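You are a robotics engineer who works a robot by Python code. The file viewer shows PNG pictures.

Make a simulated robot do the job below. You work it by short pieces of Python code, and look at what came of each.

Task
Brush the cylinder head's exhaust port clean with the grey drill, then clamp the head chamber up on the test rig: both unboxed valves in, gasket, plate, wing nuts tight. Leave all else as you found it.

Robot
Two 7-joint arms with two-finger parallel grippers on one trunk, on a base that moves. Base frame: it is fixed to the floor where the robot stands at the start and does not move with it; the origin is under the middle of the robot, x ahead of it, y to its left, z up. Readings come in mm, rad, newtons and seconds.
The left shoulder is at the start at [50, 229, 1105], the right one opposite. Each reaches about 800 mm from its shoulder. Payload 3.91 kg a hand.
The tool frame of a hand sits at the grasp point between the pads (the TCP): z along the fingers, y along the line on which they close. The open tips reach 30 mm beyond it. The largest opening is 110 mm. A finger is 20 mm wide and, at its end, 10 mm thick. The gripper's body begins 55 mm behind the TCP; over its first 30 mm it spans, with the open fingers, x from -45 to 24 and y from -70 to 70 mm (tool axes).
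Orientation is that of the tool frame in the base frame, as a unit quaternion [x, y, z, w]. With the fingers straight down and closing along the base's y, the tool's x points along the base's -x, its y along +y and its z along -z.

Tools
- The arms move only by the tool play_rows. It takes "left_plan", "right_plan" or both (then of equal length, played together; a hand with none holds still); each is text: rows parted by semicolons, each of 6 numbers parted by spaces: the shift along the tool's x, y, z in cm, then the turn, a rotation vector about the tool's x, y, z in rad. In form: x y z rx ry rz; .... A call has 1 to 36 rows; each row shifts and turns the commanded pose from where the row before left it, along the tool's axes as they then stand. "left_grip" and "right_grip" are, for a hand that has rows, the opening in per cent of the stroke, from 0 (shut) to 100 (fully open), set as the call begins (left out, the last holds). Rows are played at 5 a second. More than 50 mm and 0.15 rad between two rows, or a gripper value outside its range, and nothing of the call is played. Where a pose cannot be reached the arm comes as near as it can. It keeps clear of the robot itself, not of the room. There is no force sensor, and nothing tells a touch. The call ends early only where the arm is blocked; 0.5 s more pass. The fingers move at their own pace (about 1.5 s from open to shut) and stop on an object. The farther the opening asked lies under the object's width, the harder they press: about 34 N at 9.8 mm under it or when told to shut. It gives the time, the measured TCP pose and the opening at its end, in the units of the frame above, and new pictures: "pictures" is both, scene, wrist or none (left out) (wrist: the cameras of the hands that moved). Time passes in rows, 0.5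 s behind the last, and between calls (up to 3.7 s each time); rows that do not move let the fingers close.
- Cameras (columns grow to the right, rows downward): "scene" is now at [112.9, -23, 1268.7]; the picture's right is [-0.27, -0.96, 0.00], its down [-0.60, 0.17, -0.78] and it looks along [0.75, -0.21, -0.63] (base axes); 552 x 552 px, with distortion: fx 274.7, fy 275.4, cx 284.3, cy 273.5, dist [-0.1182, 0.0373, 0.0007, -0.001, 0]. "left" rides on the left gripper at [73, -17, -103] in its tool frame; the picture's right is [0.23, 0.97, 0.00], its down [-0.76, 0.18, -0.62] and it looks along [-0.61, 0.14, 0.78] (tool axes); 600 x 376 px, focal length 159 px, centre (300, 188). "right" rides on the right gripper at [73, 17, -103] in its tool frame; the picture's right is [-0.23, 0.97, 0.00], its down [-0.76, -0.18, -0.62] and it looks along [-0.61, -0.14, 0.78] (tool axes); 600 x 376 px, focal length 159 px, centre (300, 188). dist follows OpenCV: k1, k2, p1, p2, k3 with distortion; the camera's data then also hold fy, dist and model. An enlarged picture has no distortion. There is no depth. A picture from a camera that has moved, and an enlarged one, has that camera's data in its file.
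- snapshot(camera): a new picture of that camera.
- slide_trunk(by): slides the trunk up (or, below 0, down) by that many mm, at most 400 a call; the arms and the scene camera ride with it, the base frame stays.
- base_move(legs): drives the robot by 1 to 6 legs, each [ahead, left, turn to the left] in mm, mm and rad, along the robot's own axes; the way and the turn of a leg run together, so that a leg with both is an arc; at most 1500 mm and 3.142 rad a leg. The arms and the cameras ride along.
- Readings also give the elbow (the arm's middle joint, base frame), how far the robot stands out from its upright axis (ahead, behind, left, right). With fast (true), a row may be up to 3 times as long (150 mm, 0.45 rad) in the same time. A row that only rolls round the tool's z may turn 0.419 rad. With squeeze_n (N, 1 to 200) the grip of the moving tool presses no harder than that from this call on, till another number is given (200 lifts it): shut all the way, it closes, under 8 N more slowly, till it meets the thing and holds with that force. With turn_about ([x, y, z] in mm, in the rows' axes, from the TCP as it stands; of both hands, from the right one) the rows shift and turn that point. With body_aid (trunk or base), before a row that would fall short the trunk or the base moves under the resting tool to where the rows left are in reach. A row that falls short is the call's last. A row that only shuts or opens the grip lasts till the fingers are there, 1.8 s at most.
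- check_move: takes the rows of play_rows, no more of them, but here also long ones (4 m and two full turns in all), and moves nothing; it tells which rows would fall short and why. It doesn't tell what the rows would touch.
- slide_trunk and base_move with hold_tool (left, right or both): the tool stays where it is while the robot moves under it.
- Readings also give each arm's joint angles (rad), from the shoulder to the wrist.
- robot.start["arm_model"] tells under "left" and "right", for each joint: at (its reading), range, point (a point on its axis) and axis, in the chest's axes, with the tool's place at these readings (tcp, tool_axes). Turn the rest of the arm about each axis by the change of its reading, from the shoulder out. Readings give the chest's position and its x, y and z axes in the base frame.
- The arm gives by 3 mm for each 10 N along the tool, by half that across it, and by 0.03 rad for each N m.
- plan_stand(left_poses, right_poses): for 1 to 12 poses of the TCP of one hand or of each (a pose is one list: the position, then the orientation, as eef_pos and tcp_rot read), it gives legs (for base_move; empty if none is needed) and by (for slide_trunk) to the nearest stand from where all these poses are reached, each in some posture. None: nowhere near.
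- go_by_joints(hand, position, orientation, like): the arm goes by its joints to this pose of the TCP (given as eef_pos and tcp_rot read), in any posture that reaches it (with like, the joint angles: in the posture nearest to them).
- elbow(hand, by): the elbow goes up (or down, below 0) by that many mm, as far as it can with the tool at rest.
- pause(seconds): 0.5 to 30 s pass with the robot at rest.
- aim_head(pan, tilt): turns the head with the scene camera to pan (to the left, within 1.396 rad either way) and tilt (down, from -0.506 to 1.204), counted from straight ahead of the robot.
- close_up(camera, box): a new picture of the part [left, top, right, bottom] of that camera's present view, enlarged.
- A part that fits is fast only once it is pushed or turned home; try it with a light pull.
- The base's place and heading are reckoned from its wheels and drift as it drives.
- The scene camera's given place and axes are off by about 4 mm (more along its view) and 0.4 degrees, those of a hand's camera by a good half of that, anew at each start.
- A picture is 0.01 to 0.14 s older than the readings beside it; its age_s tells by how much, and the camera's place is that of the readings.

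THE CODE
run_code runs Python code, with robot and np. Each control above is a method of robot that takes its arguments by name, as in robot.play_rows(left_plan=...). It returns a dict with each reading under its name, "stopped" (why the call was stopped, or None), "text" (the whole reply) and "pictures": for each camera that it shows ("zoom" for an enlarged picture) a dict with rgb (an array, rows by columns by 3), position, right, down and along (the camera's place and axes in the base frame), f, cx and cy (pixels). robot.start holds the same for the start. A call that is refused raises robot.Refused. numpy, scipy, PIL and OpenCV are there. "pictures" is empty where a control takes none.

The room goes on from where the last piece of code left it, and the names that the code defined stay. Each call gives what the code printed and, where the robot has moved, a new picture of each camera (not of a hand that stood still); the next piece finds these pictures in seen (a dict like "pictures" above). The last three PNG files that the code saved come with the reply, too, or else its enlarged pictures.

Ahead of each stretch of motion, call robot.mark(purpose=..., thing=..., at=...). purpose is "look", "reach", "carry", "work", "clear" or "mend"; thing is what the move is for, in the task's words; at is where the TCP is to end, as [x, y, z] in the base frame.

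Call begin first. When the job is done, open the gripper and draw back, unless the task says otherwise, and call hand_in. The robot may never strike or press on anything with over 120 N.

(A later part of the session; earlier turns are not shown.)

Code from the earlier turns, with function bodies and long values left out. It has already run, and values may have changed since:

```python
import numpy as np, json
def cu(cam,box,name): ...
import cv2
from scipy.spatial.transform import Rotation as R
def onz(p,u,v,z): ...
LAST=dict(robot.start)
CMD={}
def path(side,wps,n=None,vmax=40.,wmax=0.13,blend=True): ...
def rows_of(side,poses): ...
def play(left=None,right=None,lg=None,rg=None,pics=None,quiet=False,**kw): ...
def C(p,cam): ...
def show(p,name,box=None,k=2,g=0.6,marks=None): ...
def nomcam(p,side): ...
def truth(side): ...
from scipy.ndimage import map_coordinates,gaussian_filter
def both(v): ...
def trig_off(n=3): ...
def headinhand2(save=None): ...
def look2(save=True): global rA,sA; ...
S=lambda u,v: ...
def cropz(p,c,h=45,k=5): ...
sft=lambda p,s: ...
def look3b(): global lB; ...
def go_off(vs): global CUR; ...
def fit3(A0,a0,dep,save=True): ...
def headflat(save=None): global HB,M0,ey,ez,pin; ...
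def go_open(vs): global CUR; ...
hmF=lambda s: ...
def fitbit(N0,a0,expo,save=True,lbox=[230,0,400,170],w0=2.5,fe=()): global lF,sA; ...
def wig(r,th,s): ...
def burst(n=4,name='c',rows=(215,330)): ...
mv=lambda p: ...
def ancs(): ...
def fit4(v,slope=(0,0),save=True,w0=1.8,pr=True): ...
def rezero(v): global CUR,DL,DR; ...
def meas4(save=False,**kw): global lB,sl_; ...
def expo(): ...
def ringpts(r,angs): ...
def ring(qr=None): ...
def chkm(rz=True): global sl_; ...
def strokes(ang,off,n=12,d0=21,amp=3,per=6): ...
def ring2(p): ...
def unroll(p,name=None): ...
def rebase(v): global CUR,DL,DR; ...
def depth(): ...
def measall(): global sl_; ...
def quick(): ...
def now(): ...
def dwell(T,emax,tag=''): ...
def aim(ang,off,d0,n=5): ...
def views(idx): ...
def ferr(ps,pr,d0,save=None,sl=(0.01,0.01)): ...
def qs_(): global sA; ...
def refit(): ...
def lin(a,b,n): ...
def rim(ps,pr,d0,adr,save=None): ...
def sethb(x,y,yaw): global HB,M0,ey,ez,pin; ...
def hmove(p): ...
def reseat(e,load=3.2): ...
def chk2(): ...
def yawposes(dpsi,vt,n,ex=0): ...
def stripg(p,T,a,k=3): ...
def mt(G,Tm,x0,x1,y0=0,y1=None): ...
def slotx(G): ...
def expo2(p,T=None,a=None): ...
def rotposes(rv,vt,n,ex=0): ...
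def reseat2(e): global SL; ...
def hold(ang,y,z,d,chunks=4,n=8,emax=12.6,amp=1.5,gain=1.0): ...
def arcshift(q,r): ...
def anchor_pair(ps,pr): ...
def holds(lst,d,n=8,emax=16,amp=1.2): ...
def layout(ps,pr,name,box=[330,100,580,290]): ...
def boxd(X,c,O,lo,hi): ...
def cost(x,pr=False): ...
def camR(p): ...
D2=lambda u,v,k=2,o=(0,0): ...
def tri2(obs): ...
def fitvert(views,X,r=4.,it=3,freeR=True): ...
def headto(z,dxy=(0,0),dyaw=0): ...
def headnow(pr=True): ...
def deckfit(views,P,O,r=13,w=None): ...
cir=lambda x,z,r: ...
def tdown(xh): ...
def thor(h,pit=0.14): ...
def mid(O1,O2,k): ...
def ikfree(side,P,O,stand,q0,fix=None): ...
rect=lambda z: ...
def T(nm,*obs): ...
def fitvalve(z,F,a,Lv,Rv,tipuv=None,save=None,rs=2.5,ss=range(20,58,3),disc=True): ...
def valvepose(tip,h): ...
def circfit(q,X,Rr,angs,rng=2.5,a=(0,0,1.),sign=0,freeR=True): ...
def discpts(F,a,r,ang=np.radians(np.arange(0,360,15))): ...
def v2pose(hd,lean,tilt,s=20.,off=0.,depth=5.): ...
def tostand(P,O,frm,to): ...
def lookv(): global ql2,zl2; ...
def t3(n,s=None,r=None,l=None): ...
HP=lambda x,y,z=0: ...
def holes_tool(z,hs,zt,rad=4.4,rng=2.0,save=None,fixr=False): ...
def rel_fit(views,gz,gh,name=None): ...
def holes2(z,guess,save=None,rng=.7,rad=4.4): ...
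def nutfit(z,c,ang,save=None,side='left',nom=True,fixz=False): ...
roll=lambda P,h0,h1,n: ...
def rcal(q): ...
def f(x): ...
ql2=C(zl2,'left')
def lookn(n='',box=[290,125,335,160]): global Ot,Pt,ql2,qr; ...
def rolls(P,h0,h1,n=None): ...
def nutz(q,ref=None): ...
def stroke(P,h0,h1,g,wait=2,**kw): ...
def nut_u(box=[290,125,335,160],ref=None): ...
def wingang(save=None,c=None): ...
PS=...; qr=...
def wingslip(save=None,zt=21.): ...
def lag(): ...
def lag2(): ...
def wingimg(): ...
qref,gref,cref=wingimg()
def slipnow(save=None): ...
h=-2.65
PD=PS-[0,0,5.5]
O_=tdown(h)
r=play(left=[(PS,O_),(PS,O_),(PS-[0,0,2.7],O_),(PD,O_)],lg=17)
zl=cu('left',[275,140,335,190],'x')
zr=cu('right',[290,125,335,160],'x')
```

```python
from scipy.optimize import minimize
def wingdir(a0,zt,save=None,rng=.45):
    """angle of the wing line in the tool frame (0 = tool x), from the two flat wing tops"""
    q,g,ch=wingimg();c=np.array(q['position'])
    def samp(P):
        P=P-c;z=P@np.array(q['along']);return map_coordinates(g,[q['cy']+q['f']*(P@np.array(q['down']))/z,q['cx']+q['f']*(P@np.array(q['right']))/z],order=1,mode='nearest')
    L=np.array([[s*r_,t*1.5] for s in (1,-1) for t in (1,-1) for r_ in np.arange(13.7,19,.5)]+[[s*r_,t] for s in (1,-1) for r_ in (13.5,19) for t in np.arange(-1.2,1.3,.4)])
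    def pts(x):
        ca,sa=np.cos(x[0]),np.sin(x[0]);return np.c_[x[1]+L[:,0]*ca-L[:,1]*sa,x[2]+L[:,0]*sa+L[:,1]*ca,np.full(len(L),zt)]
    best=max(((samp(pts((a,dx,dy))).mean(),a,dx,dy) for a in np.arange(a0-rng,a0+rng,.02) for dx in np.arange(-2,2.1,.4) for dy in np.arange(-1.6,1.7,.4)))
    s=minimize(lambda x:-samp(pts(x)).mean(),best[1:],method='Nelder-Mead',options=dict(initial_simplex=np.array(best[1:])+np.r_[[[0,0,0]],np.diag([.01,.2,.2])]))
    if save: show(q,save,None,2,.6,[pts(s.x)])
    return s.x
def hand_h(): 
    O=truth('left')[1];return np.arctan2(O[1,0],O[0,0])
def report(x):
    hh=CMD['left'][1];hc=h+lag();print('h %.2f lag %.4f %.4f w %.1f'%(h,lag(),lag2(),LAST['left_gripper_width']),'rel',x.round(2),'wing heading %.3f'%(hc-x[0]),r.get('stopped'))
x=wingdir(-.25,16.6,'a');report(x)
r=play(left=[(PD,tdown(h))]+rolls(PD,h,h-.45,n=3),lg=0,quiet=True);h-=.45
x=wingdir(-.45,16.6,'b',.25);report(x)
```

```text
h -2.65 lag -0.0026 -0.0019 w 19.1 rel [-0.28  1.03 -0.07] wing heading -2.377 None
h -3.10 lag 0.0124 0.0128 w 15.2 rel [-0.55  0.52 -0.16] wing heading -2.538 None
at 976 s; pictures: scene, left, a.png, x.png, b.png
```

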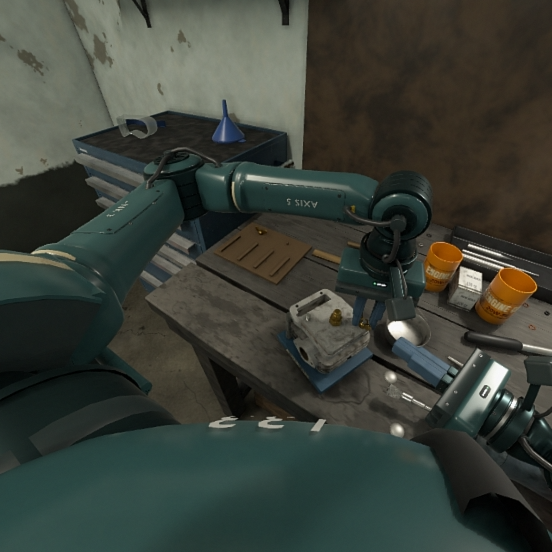

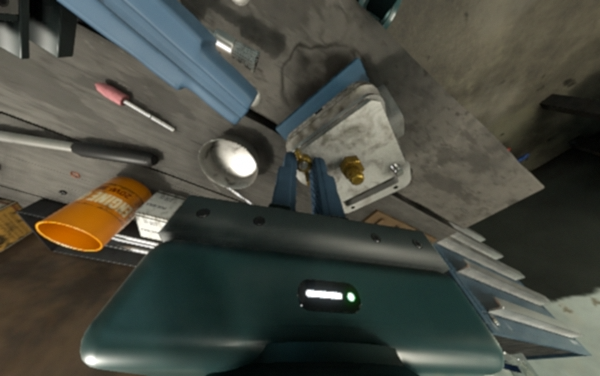

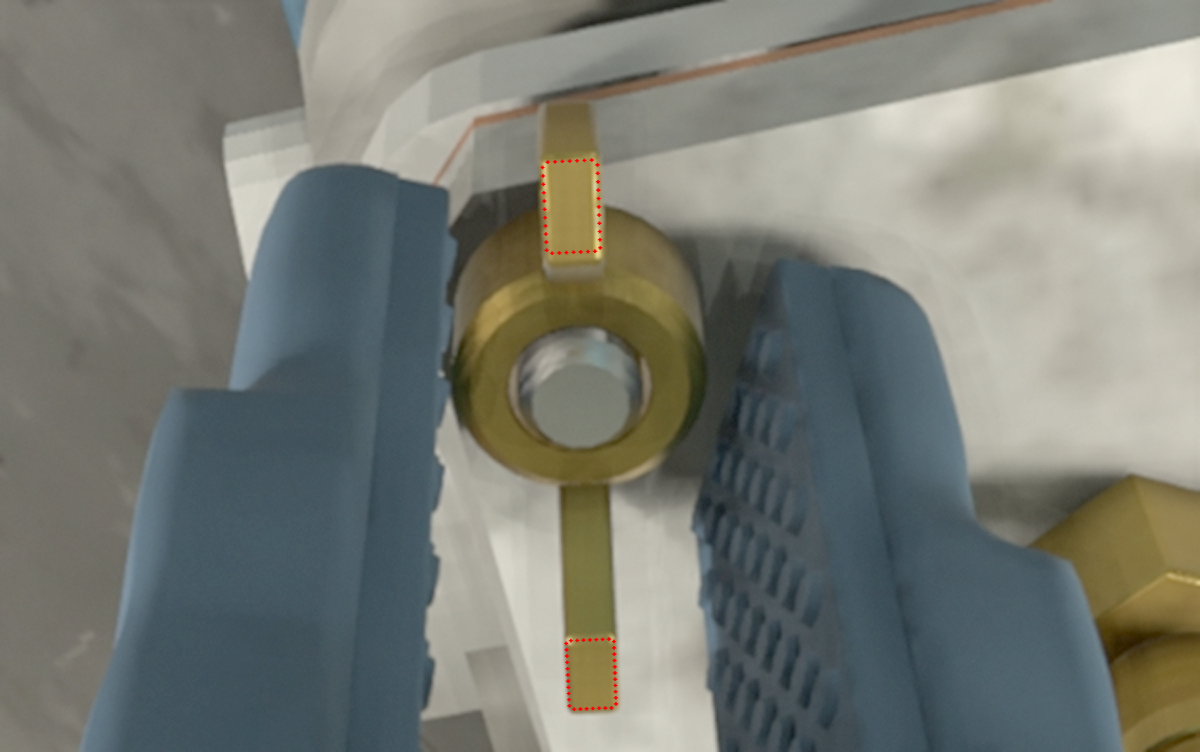

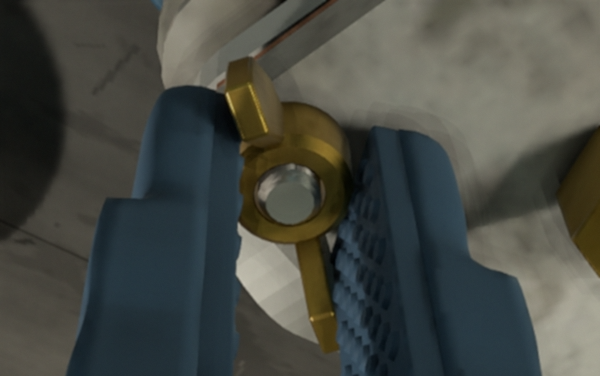

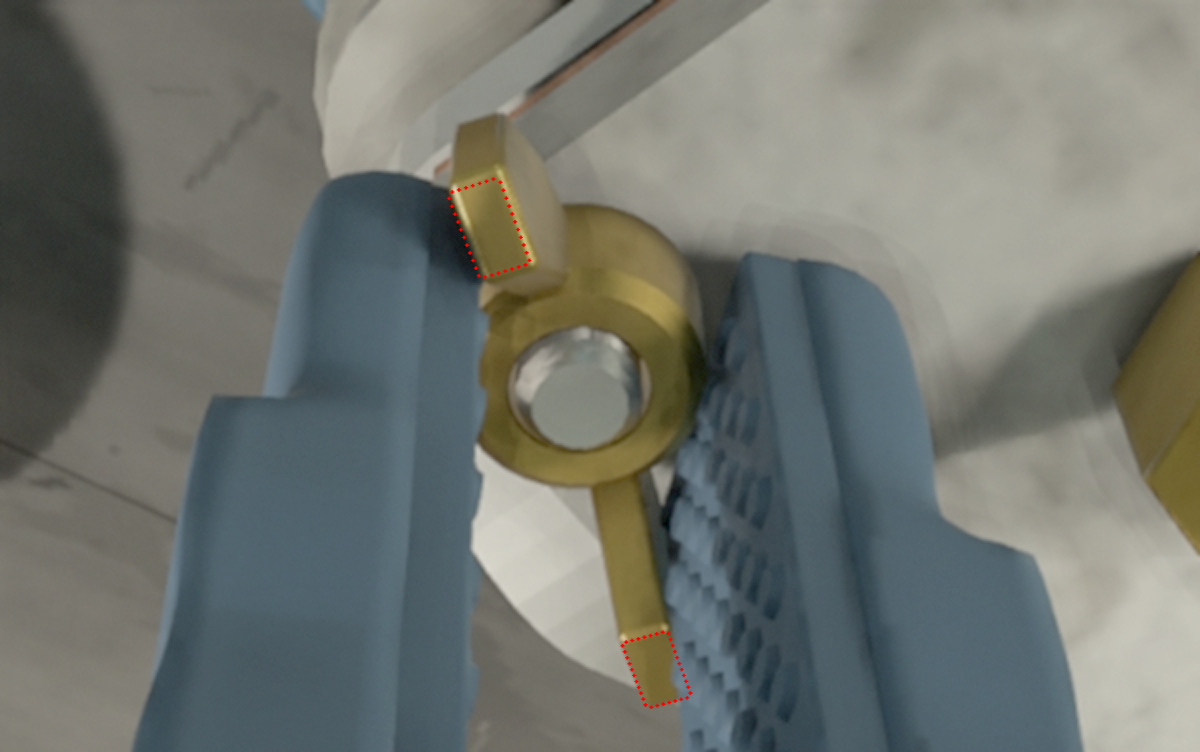

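```python
wprev=h+lag()-x[0]
for i in range(5):
    r=play(left=rolls(PD,h,h-.15,n=1),quiet=True);h-=.15
    x=wingdir(x[0]-.05,16.6,'b',.15);report(x);wn=h+lag()-x[0]
    if lag()>.04 or wprev-wn<.06 or r.get('stopped') or LAST['left_gripper_width']>18: break
    wprev=wn
zr=cu('right',[250,110,335,163],'x');show(zr,'c',None,2,.6)
```

```text
h -3.25 lag 0.0104 0.0119 w 15.2 rel [-0.55  1.09 -0.62] wing heading -2.686 None
h -3.40 lag 0.0179 0.0189 w 15.2 rel [-0.56  1.18 -0.66] wing heading -2.826 None
h -3.55 lag 0.0179 0.0200 w 15.3 rel [-0.55  1.22 -0.5 ] wing heading -2.983 None
h -3.70 lag 0.0219 0.0228 w 15.3 rel [-0.56  1.15 -0.57] wing heading -3.120 None
h -3.85 lag 0.0504 0.0503 w 18.5 rel [-0.7   0.8  -1.22] wing heading -3.096 None
at 979 s; pictures: scene, left, b.png, x.png, c.png
```

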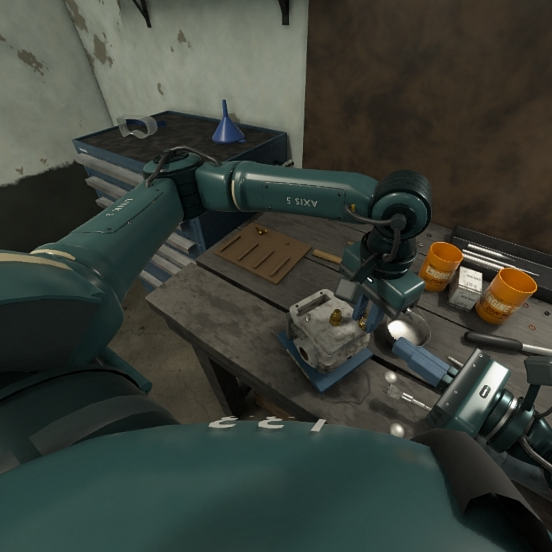

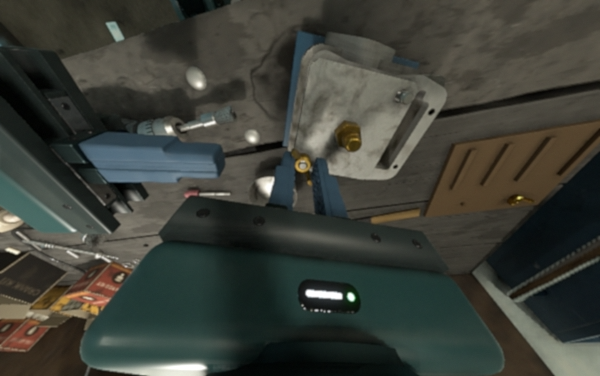

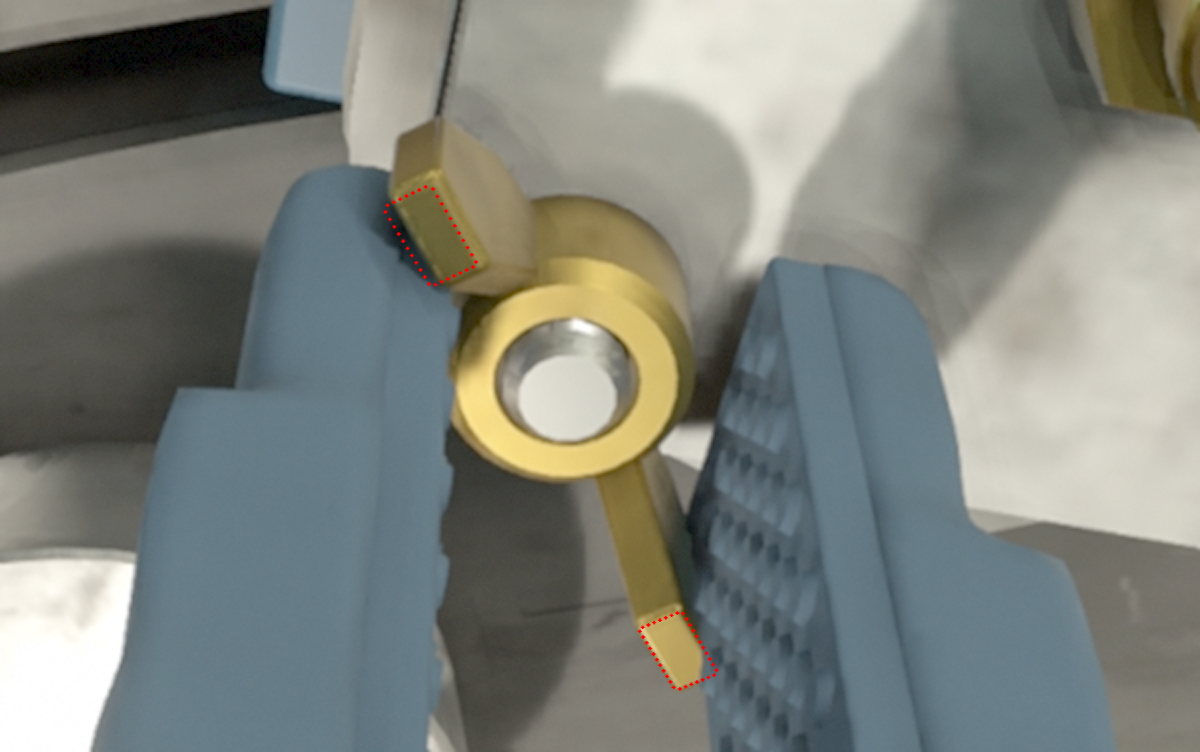

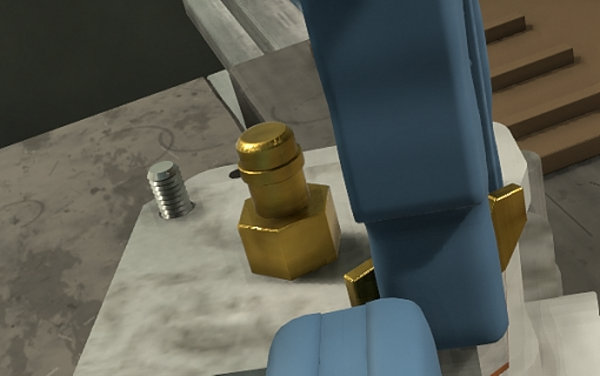

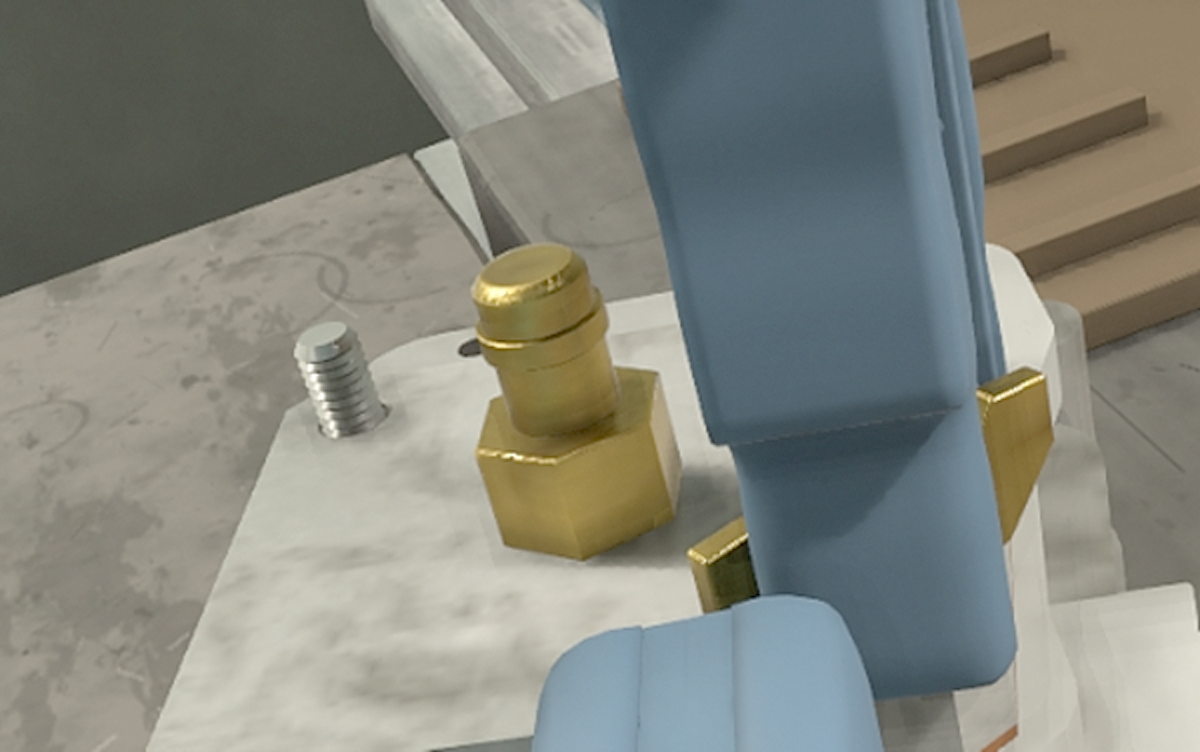

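```python
NA=np.array([857.2,306.7,808.5]);hA=1.335-np.pi/2;Og=tdown(hA);Pg=NA+[0,0,38]
robot.mark(purpose='clear',thing='wing nut',at=[float(x) for x in PD+[0,0,40]])
PL,OL=CMD['left'];h1=h+.07
p1=[(PL,tdown(h1)),(PL+[0,0,4],tdown(h1)),(PL+[0,0,16],tdown(h1)),(PL+[2,2,32],tdown(h1+.06))]
CMD['left']=p1[-1]
hs_=np.linspace(h1+.06,hA,7)
wp=[np.array(p) for p in ([590,15,988.],[640,75,990],[710,150,975],[785,230,945],[840,290,910],Pg+[0,0,35])]
p2=path('left',[(p,tdown(a)) for p,a in zip(wp,hs_[1:])],n=26);CMD['left']=(PL,OL)
print(max(np.linalg.norm(R.from_matrix(a[1].T@b[1]).as_rotvec()) for a,b in zip(p1+p2,(p1+p2)[1:])))
t=robot.check_move(left_plan=rows_of('left',p1+p2))['text'];print(t)
```

```text
0.14517515305021325
every row is in reach
at 979 s; pictures: scene
```

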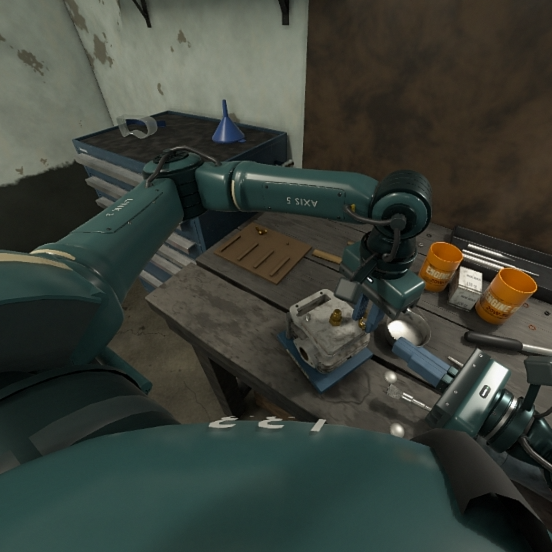

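```python
robot.mark(purpose='reach',thing='second wing nut',at=[float(x) for x in Pg])
r=play(left=p1+p2,lg=44);Pt,Ot=truth('left');print(Pt)
zl=cu('left',[265,115,345,175],'x')
X,qn=nutfit(zl,Ot.T@(NA+[0,0,10]-Pt),np.pi/2,'a')
zr=cu('right',[250,115,335,168],'x');show(zr,'c',None,2,.6)
```

```text
left pos [857.4 305.4 879.3] dP [ 0.2 -1.3 -2.2] dR [-0.005  0.009  0.001] w 48.3 q [ 1.43  0.56 -1.39  0.43 -1.71  1.51 -0.17]
[857.23  306.735 879.452]
bore [-0.02 -0.3  60.95] r 4.45 e 0.04 top [ 0.03 -0.3  60.95] r 6.83 e 0.01
at 986 s; pictures: scene, left, a.png, x.png, c.png
```

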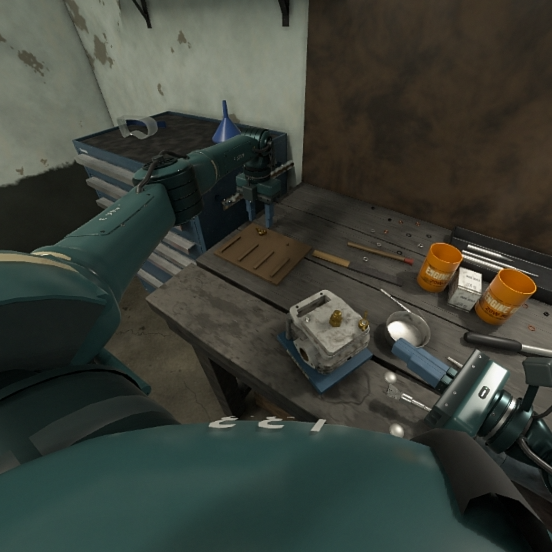

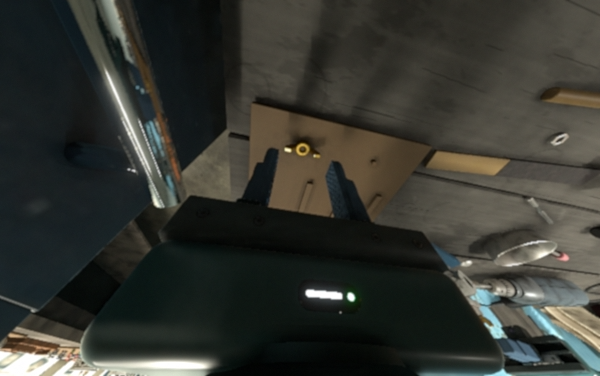

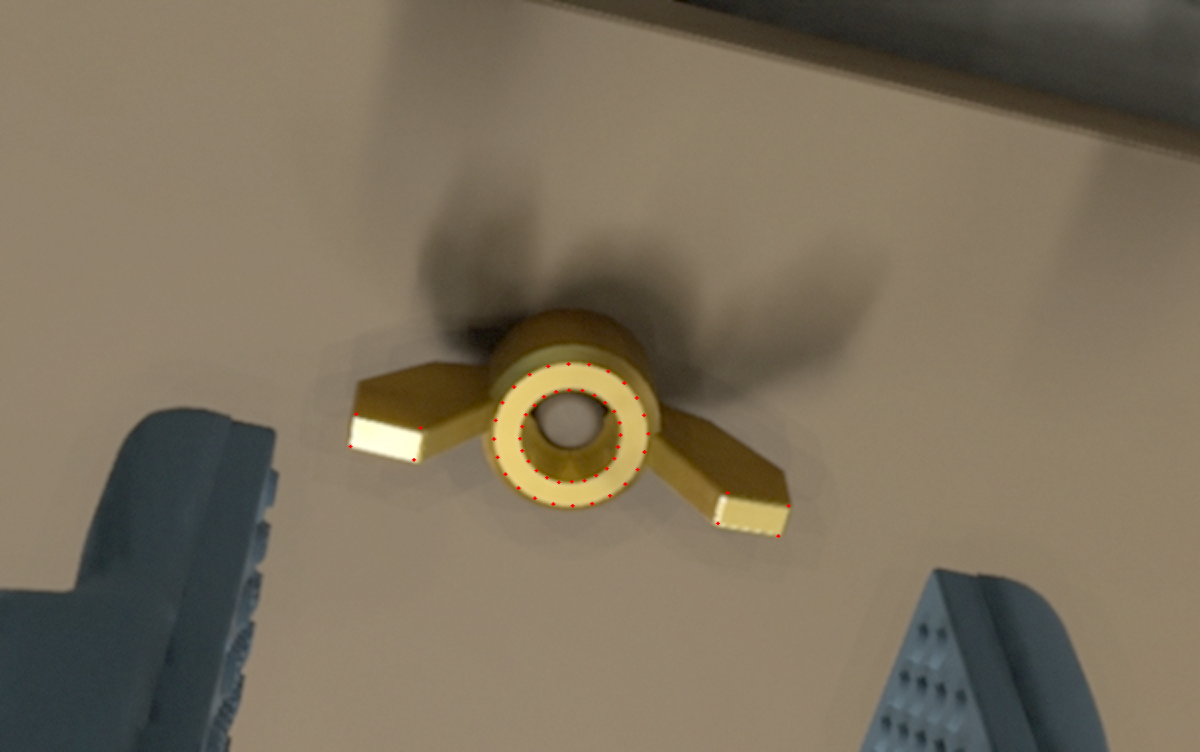

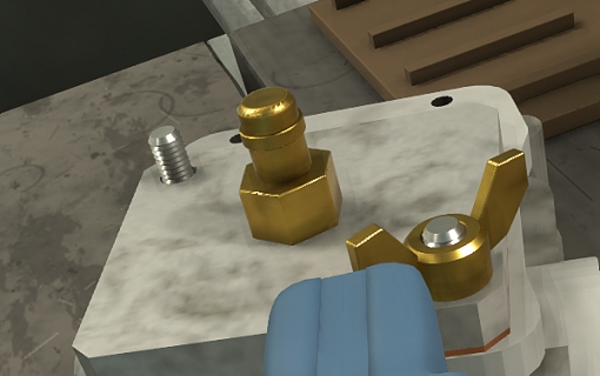

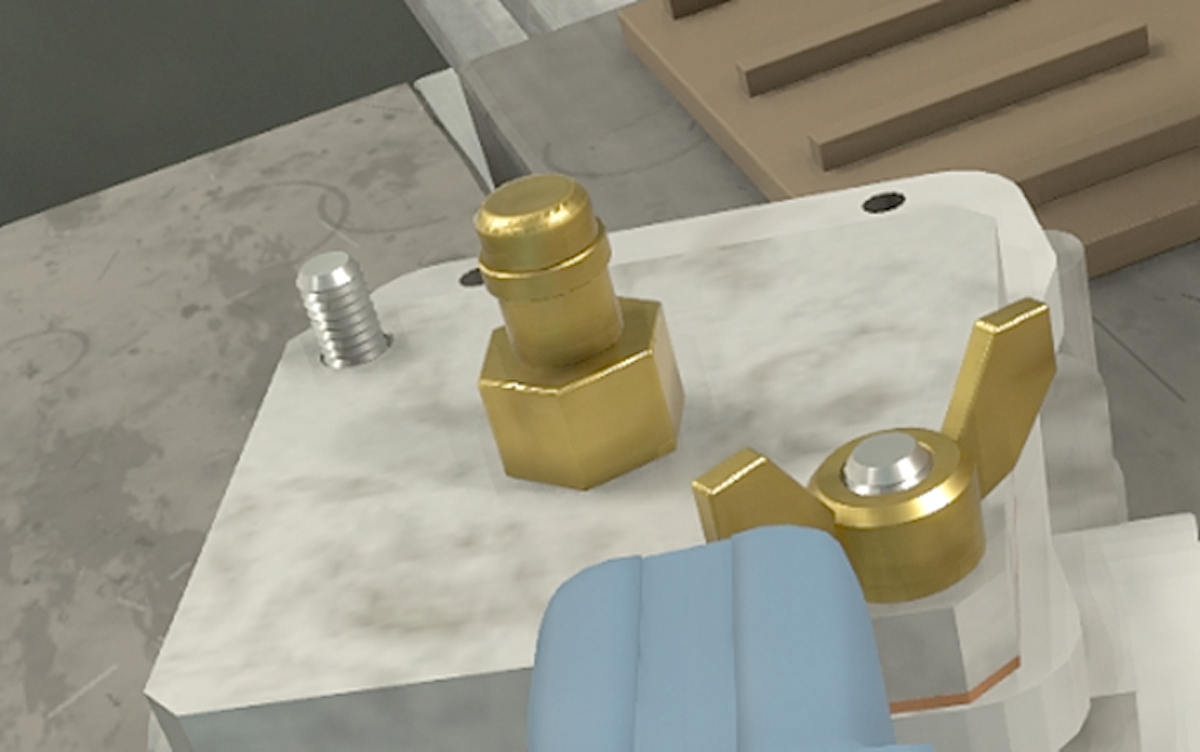

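```python
PL,OL=CMD['left']
r=play(left=path('left',[(PL+[0,0,-34.5],OL)],n=6))
Pt,Ot=truth('left');print(Pt)
zl=cu('left',[265,135,345,195],'x')
X,qn=nutfit(zl,Ot.T@(NA+[0,.3,10]-Pt),np.pi/2,'a')
if abs(X[0])<2 and abs(X[1])<2.5 and 24<X[2]<29:
    r=play(left=[CMD['left']]*3,lg=0,squeeze_n=20)
    zl=cu('left',[265,135,345,195],'x')
    NT,qn=nutfit(zl,[X[0],0,X[2]],np.pi/2,'b')
```

```text
left pos [856.7 306.  845. ] dP [-0.5 -0.7 -2. ] dR [-0.005  0.009  0.001] w 48.3 q [ 1.38  0.5  -1.39  0.33 -1.71  1.44 -0.23]
[858.205 306.306 844.971]
bore [ 0.45 -0.1  26.47] r 4.44 e 0.03 top [ 0.49 -0.1  26.47] r 6.81 e 0.02
left pos [858.2 305.6 844.6] dP [ 1.  -1.1 -2.4] dR [-0.002  0.002  0.001] w 38.0 q [ 1.37  0.51 -1.39  0.35 -1.71  1.44 -0.21]
bore [ 0.98 -0.02 26.47] r 4.41 e 0.02 top [ 1.02 -0.   26.47] r 6.80 e 0.02
at 989 s; pictures: scene, left, a.png, x.png, b.png
```

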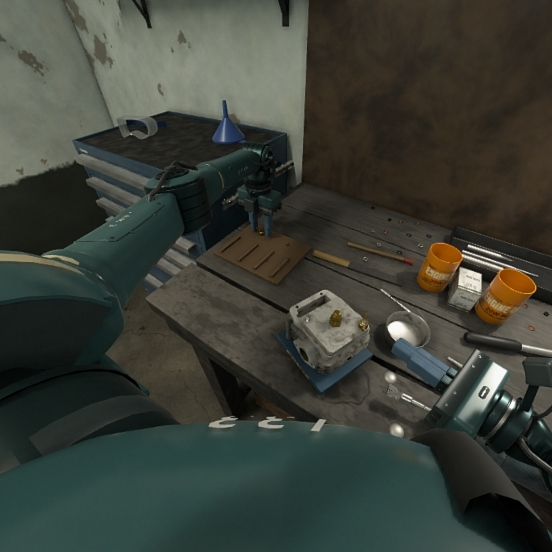

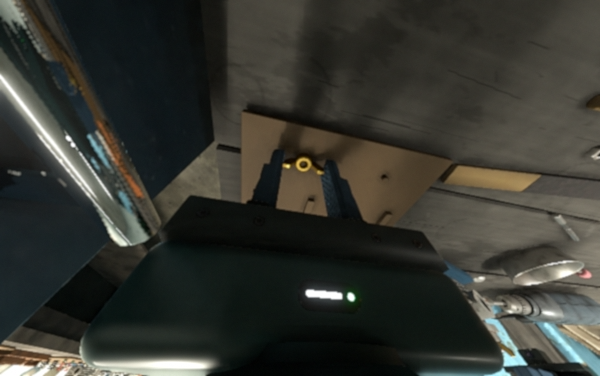

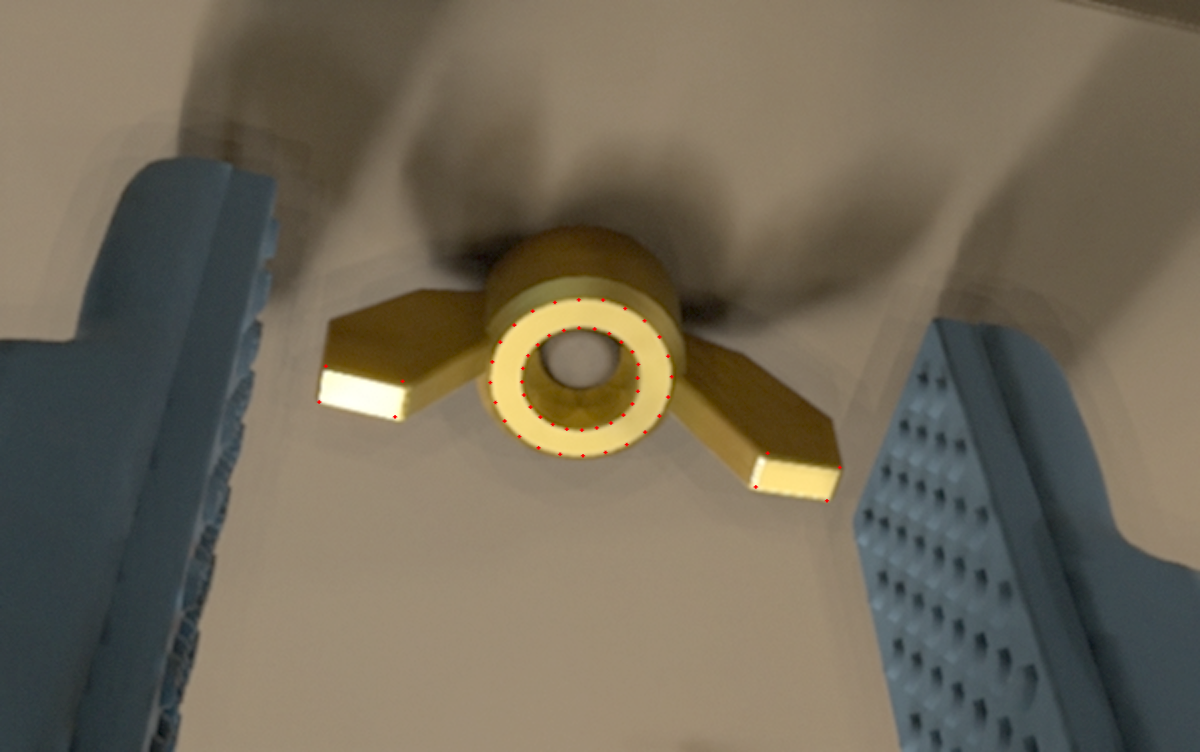

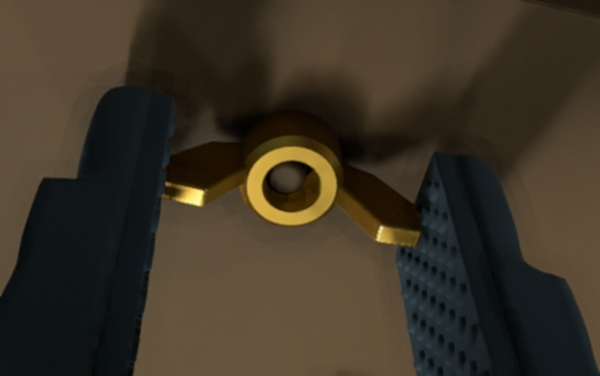

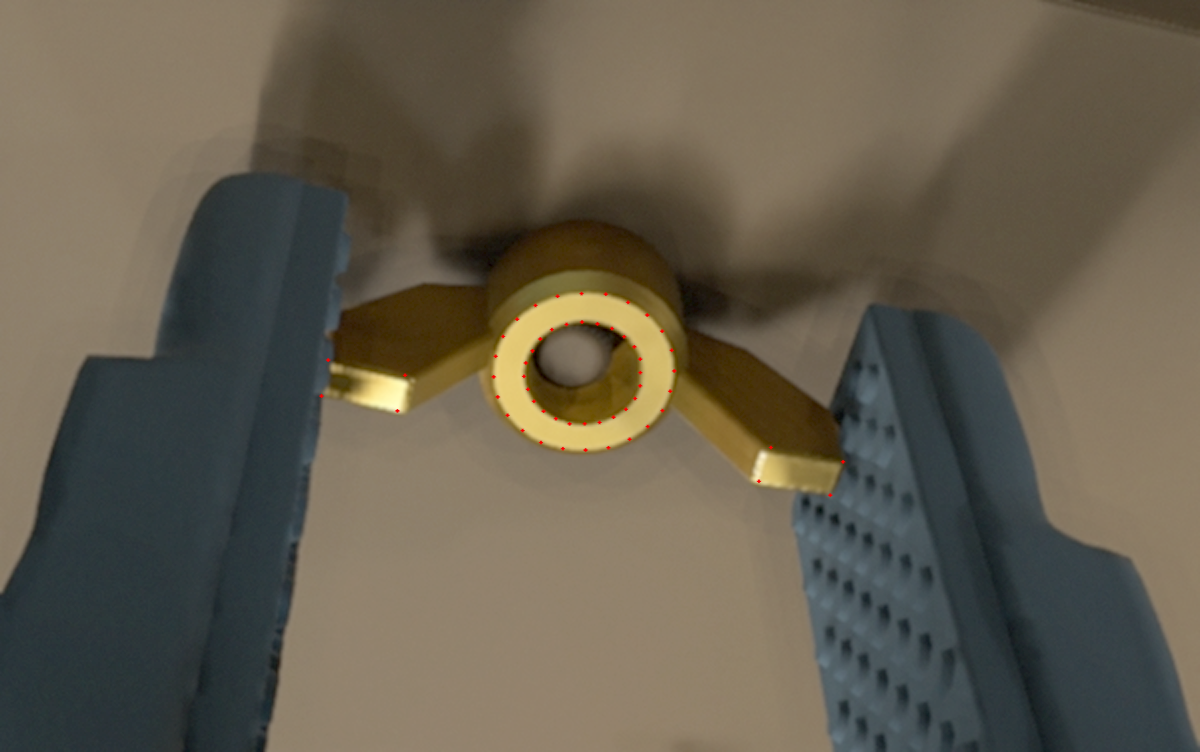

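```python
H0=1.25;Ot_=tdown(H0);SA=np.array([548.2,78.9,915.5]);Pt_=SA+[0,0,41.5]-Ot_@np.array([.9,0,0]);print(Pt_)
PL,OL=CMD['left']
pl=path('left',[(PL+[0,0,22],OL),(PL+[-30,-22,75],mid(OL,Ot_,.1)),(np.array([700,195,975.]),mid(OL,Ot_,.52)),(Pt_+[14,12,20],Ot_),(Pt_,Ot_)],vmax=36,wmax=.135);print(len(pl))
t=robot.check_move(left_plan=rows_of('left',pl+roll(Pt_-[0,0,10],H0,H0-5.4,14)))['text'];print(t)
if 'every' in t:
    robot.mark(purpose='carry',thing='second wing nut',at=[float(x) for x in Pt_-[0,0,10]])
    r=play(left=pl)
    lookn(box=[255,112,300,147])
    show(ql2,'a',None,2,.6,[discpts(SA-[0,0,10.3],[0,0,1.],4.5),discpts(SA,[0,0,1.],3.1)])
```

```text
[547.916  78.046 957.   ]
16
every row is in reach
left pos [549.   76.4 956.3] dP [ 1.1 -1.6 -0.7] dR [0.003 0.007 0.003] w 38.0 q [ 1.47  0.78 -1.34  2.17 -1.54  1.74  2.83]
truth [550.46  77.19 956.85]
at 993 s; pictures: scene, left, x.png, b.png, a.png
```

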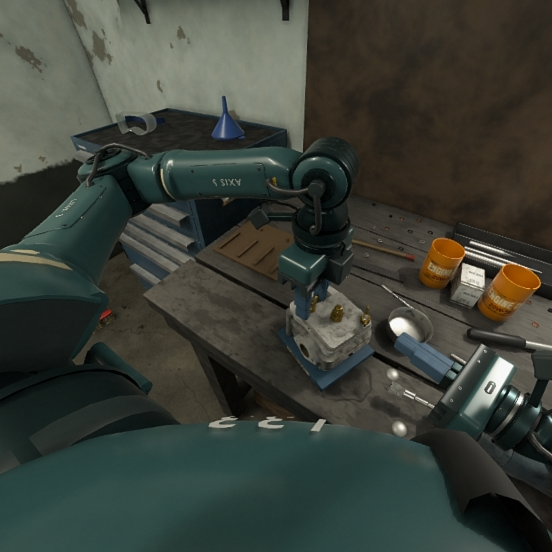

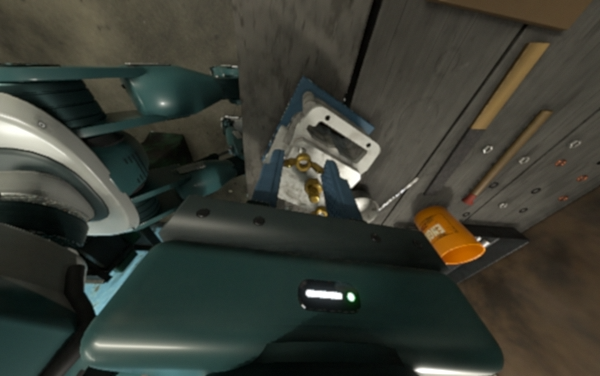

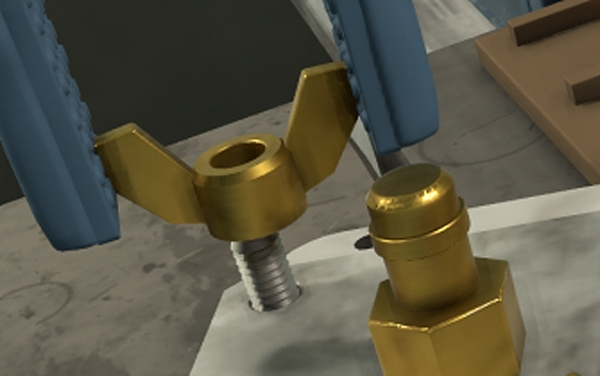

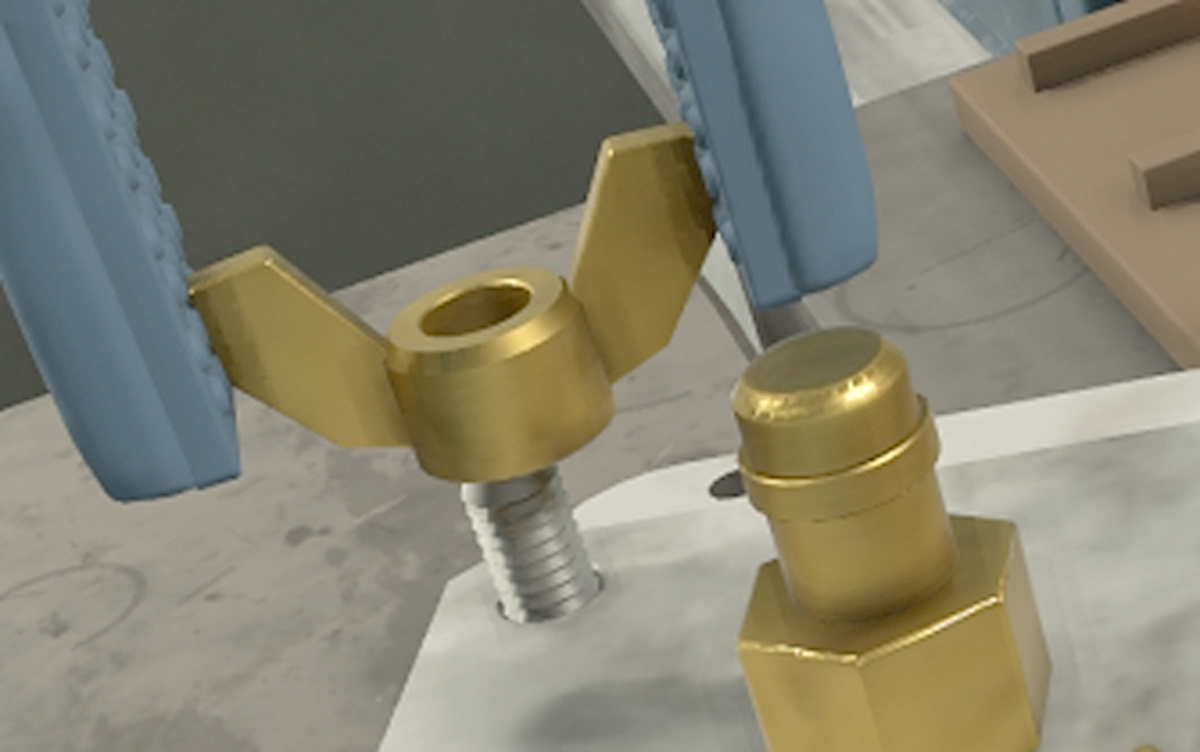

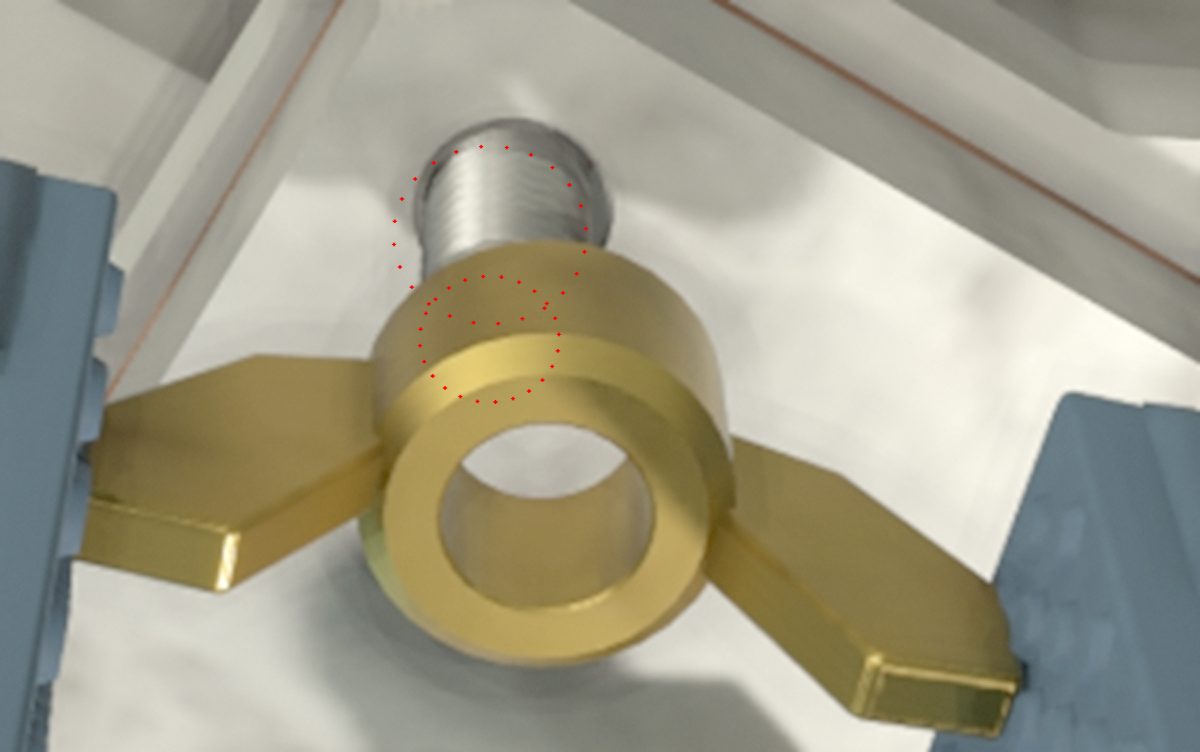

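```python
Xs=onz(ql2,*D2(509,207),905.4);Xn=Pt+Ot@np.array([.9,0,36.6]);print(Xs,Xn,Xs-Xn,Ot.T@(Xs-Xn))
a=onz(qr,*D2(476,308),Xn[2]+10);b=onz(qr,*D2(547,591),905.2);b2=onz(qr,*D2(516,505),914);v=(b-qr['position'])[:2];v/=np.linalg.norm(v);n_=np.array([v[1],-v[0]]);print(a,b,b2,(b-a)[:2]@n_,(b2-a)[:2]@n_,(b-a)[:2]@v,n_)
```

```text
[549.245  80.372 905.4  ] [550.429  78.101 920.253] [ -1.184   2.271 -14.853] [ 1.805 -1.709 14.865]
[550.358  78.236 930.253] [549.69  84.02 905.2 ] [548.895  81.175 914.   ] -2.2217446981253515 -2.209639658057796 5.381295630247384 [ 0.962 -0.273]
at 993 s; pictures: none, as the robot has not moved
```

```python
PL,OL=CMD['left'];d=np.array([-.7,1.7,0])
r=play(left=[(PL+d*.6+[0,0,-1],OL),(PL+d+[0,0,-2.2],OL),(PL+d+[0,0,-3.],OL)])
lookn(box=[255,112,300,147])
show(ql2,'a',None,2,.6,[discpts(Pt+Ot@np.array([.9,0,36.6])+[0,0,-(Pt[2]-36.6-905.3)],[0,0,1.],4.5)])
```

```text
left pos [547.8  79.7 954. ] dP [ 0.6 -0.   0. ] dR [0.003 0.007 0.003] w 38.0 q [ 1.46  0.8  -1.35  2.18 -1.54  1.74  2.82]
truth [548.39  79.66 953.94]
at 994 s; pictures: scene, left, x.png, b.png, a.png
```

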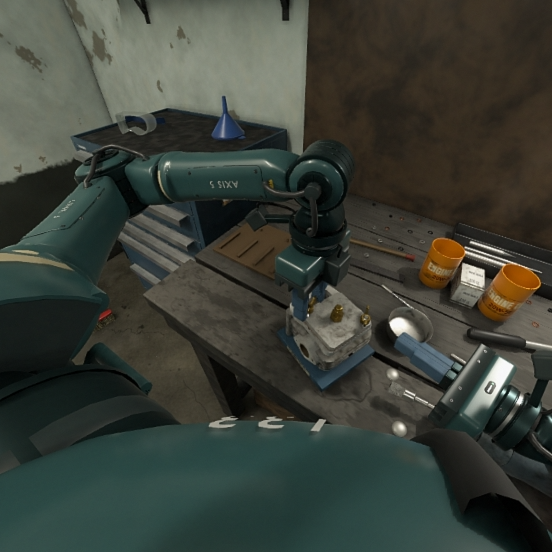

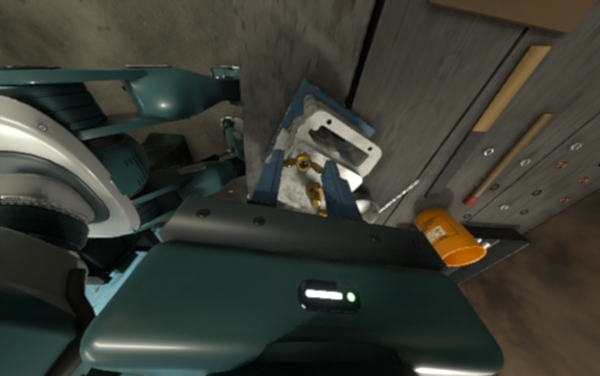

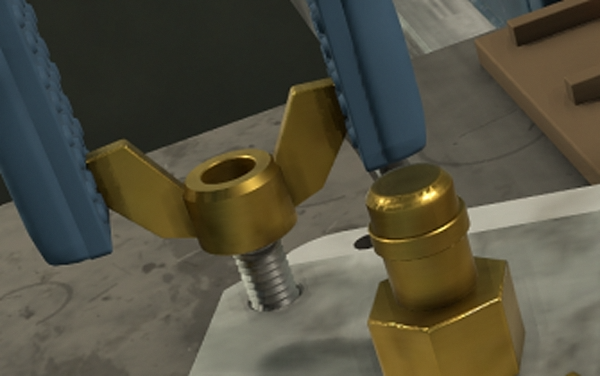

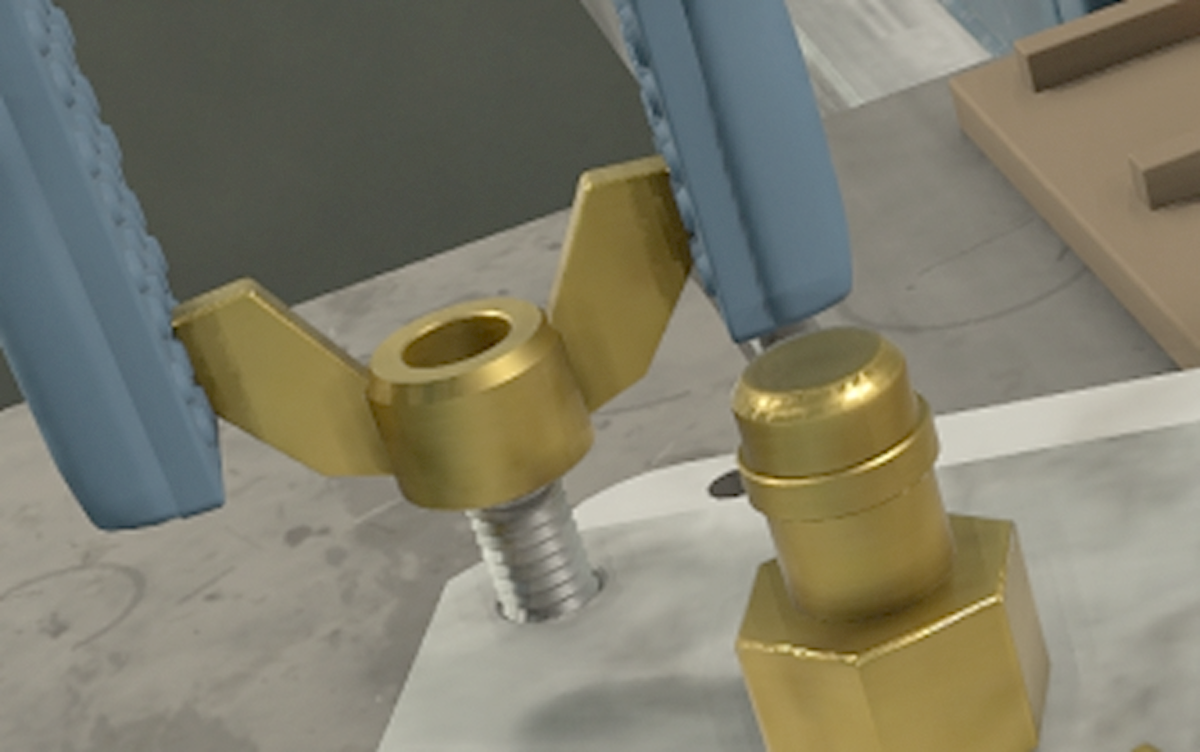

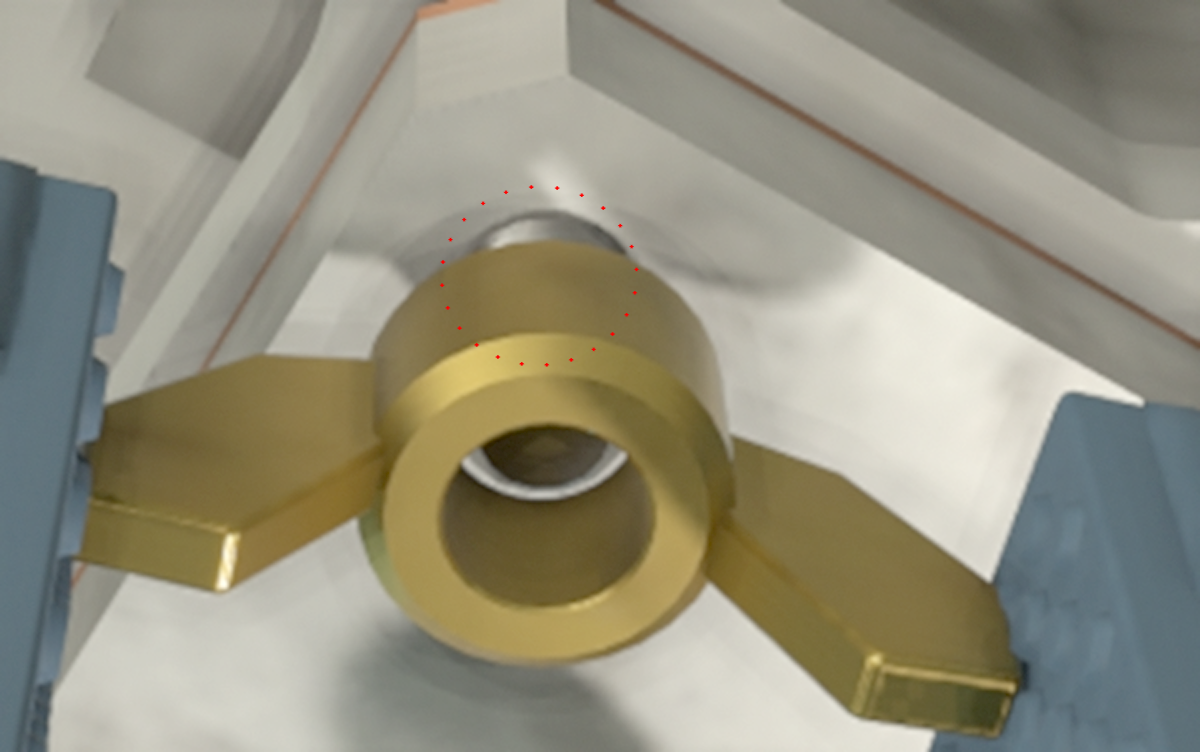

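```python
PL,OL=CMD['left'];d=Ot@np.array([-.7,.1,0])
r=play(left=[(PL+d+[0,0,-.7],OL),(PL+d+[0,0,-2.2],OL),(PL+d+[0,0,-4.5],OL),(PL+d+[0,0,-6.5],OL)])
lookn(box=[255,112,300,147])
```

```text
left pos [546.4  79.5 946.8] dP [-0.7  0.5 -0.7] dR [ 0.001  0.006 -0.   ] w 38.0 q [ 1.45  0.8  -1.35  2.19 -1.56  1.73  2.83]
truth [547.99  79.5  948.  ]
at 995 s; pictures: scene, left, a.png, x.png, b.png
```

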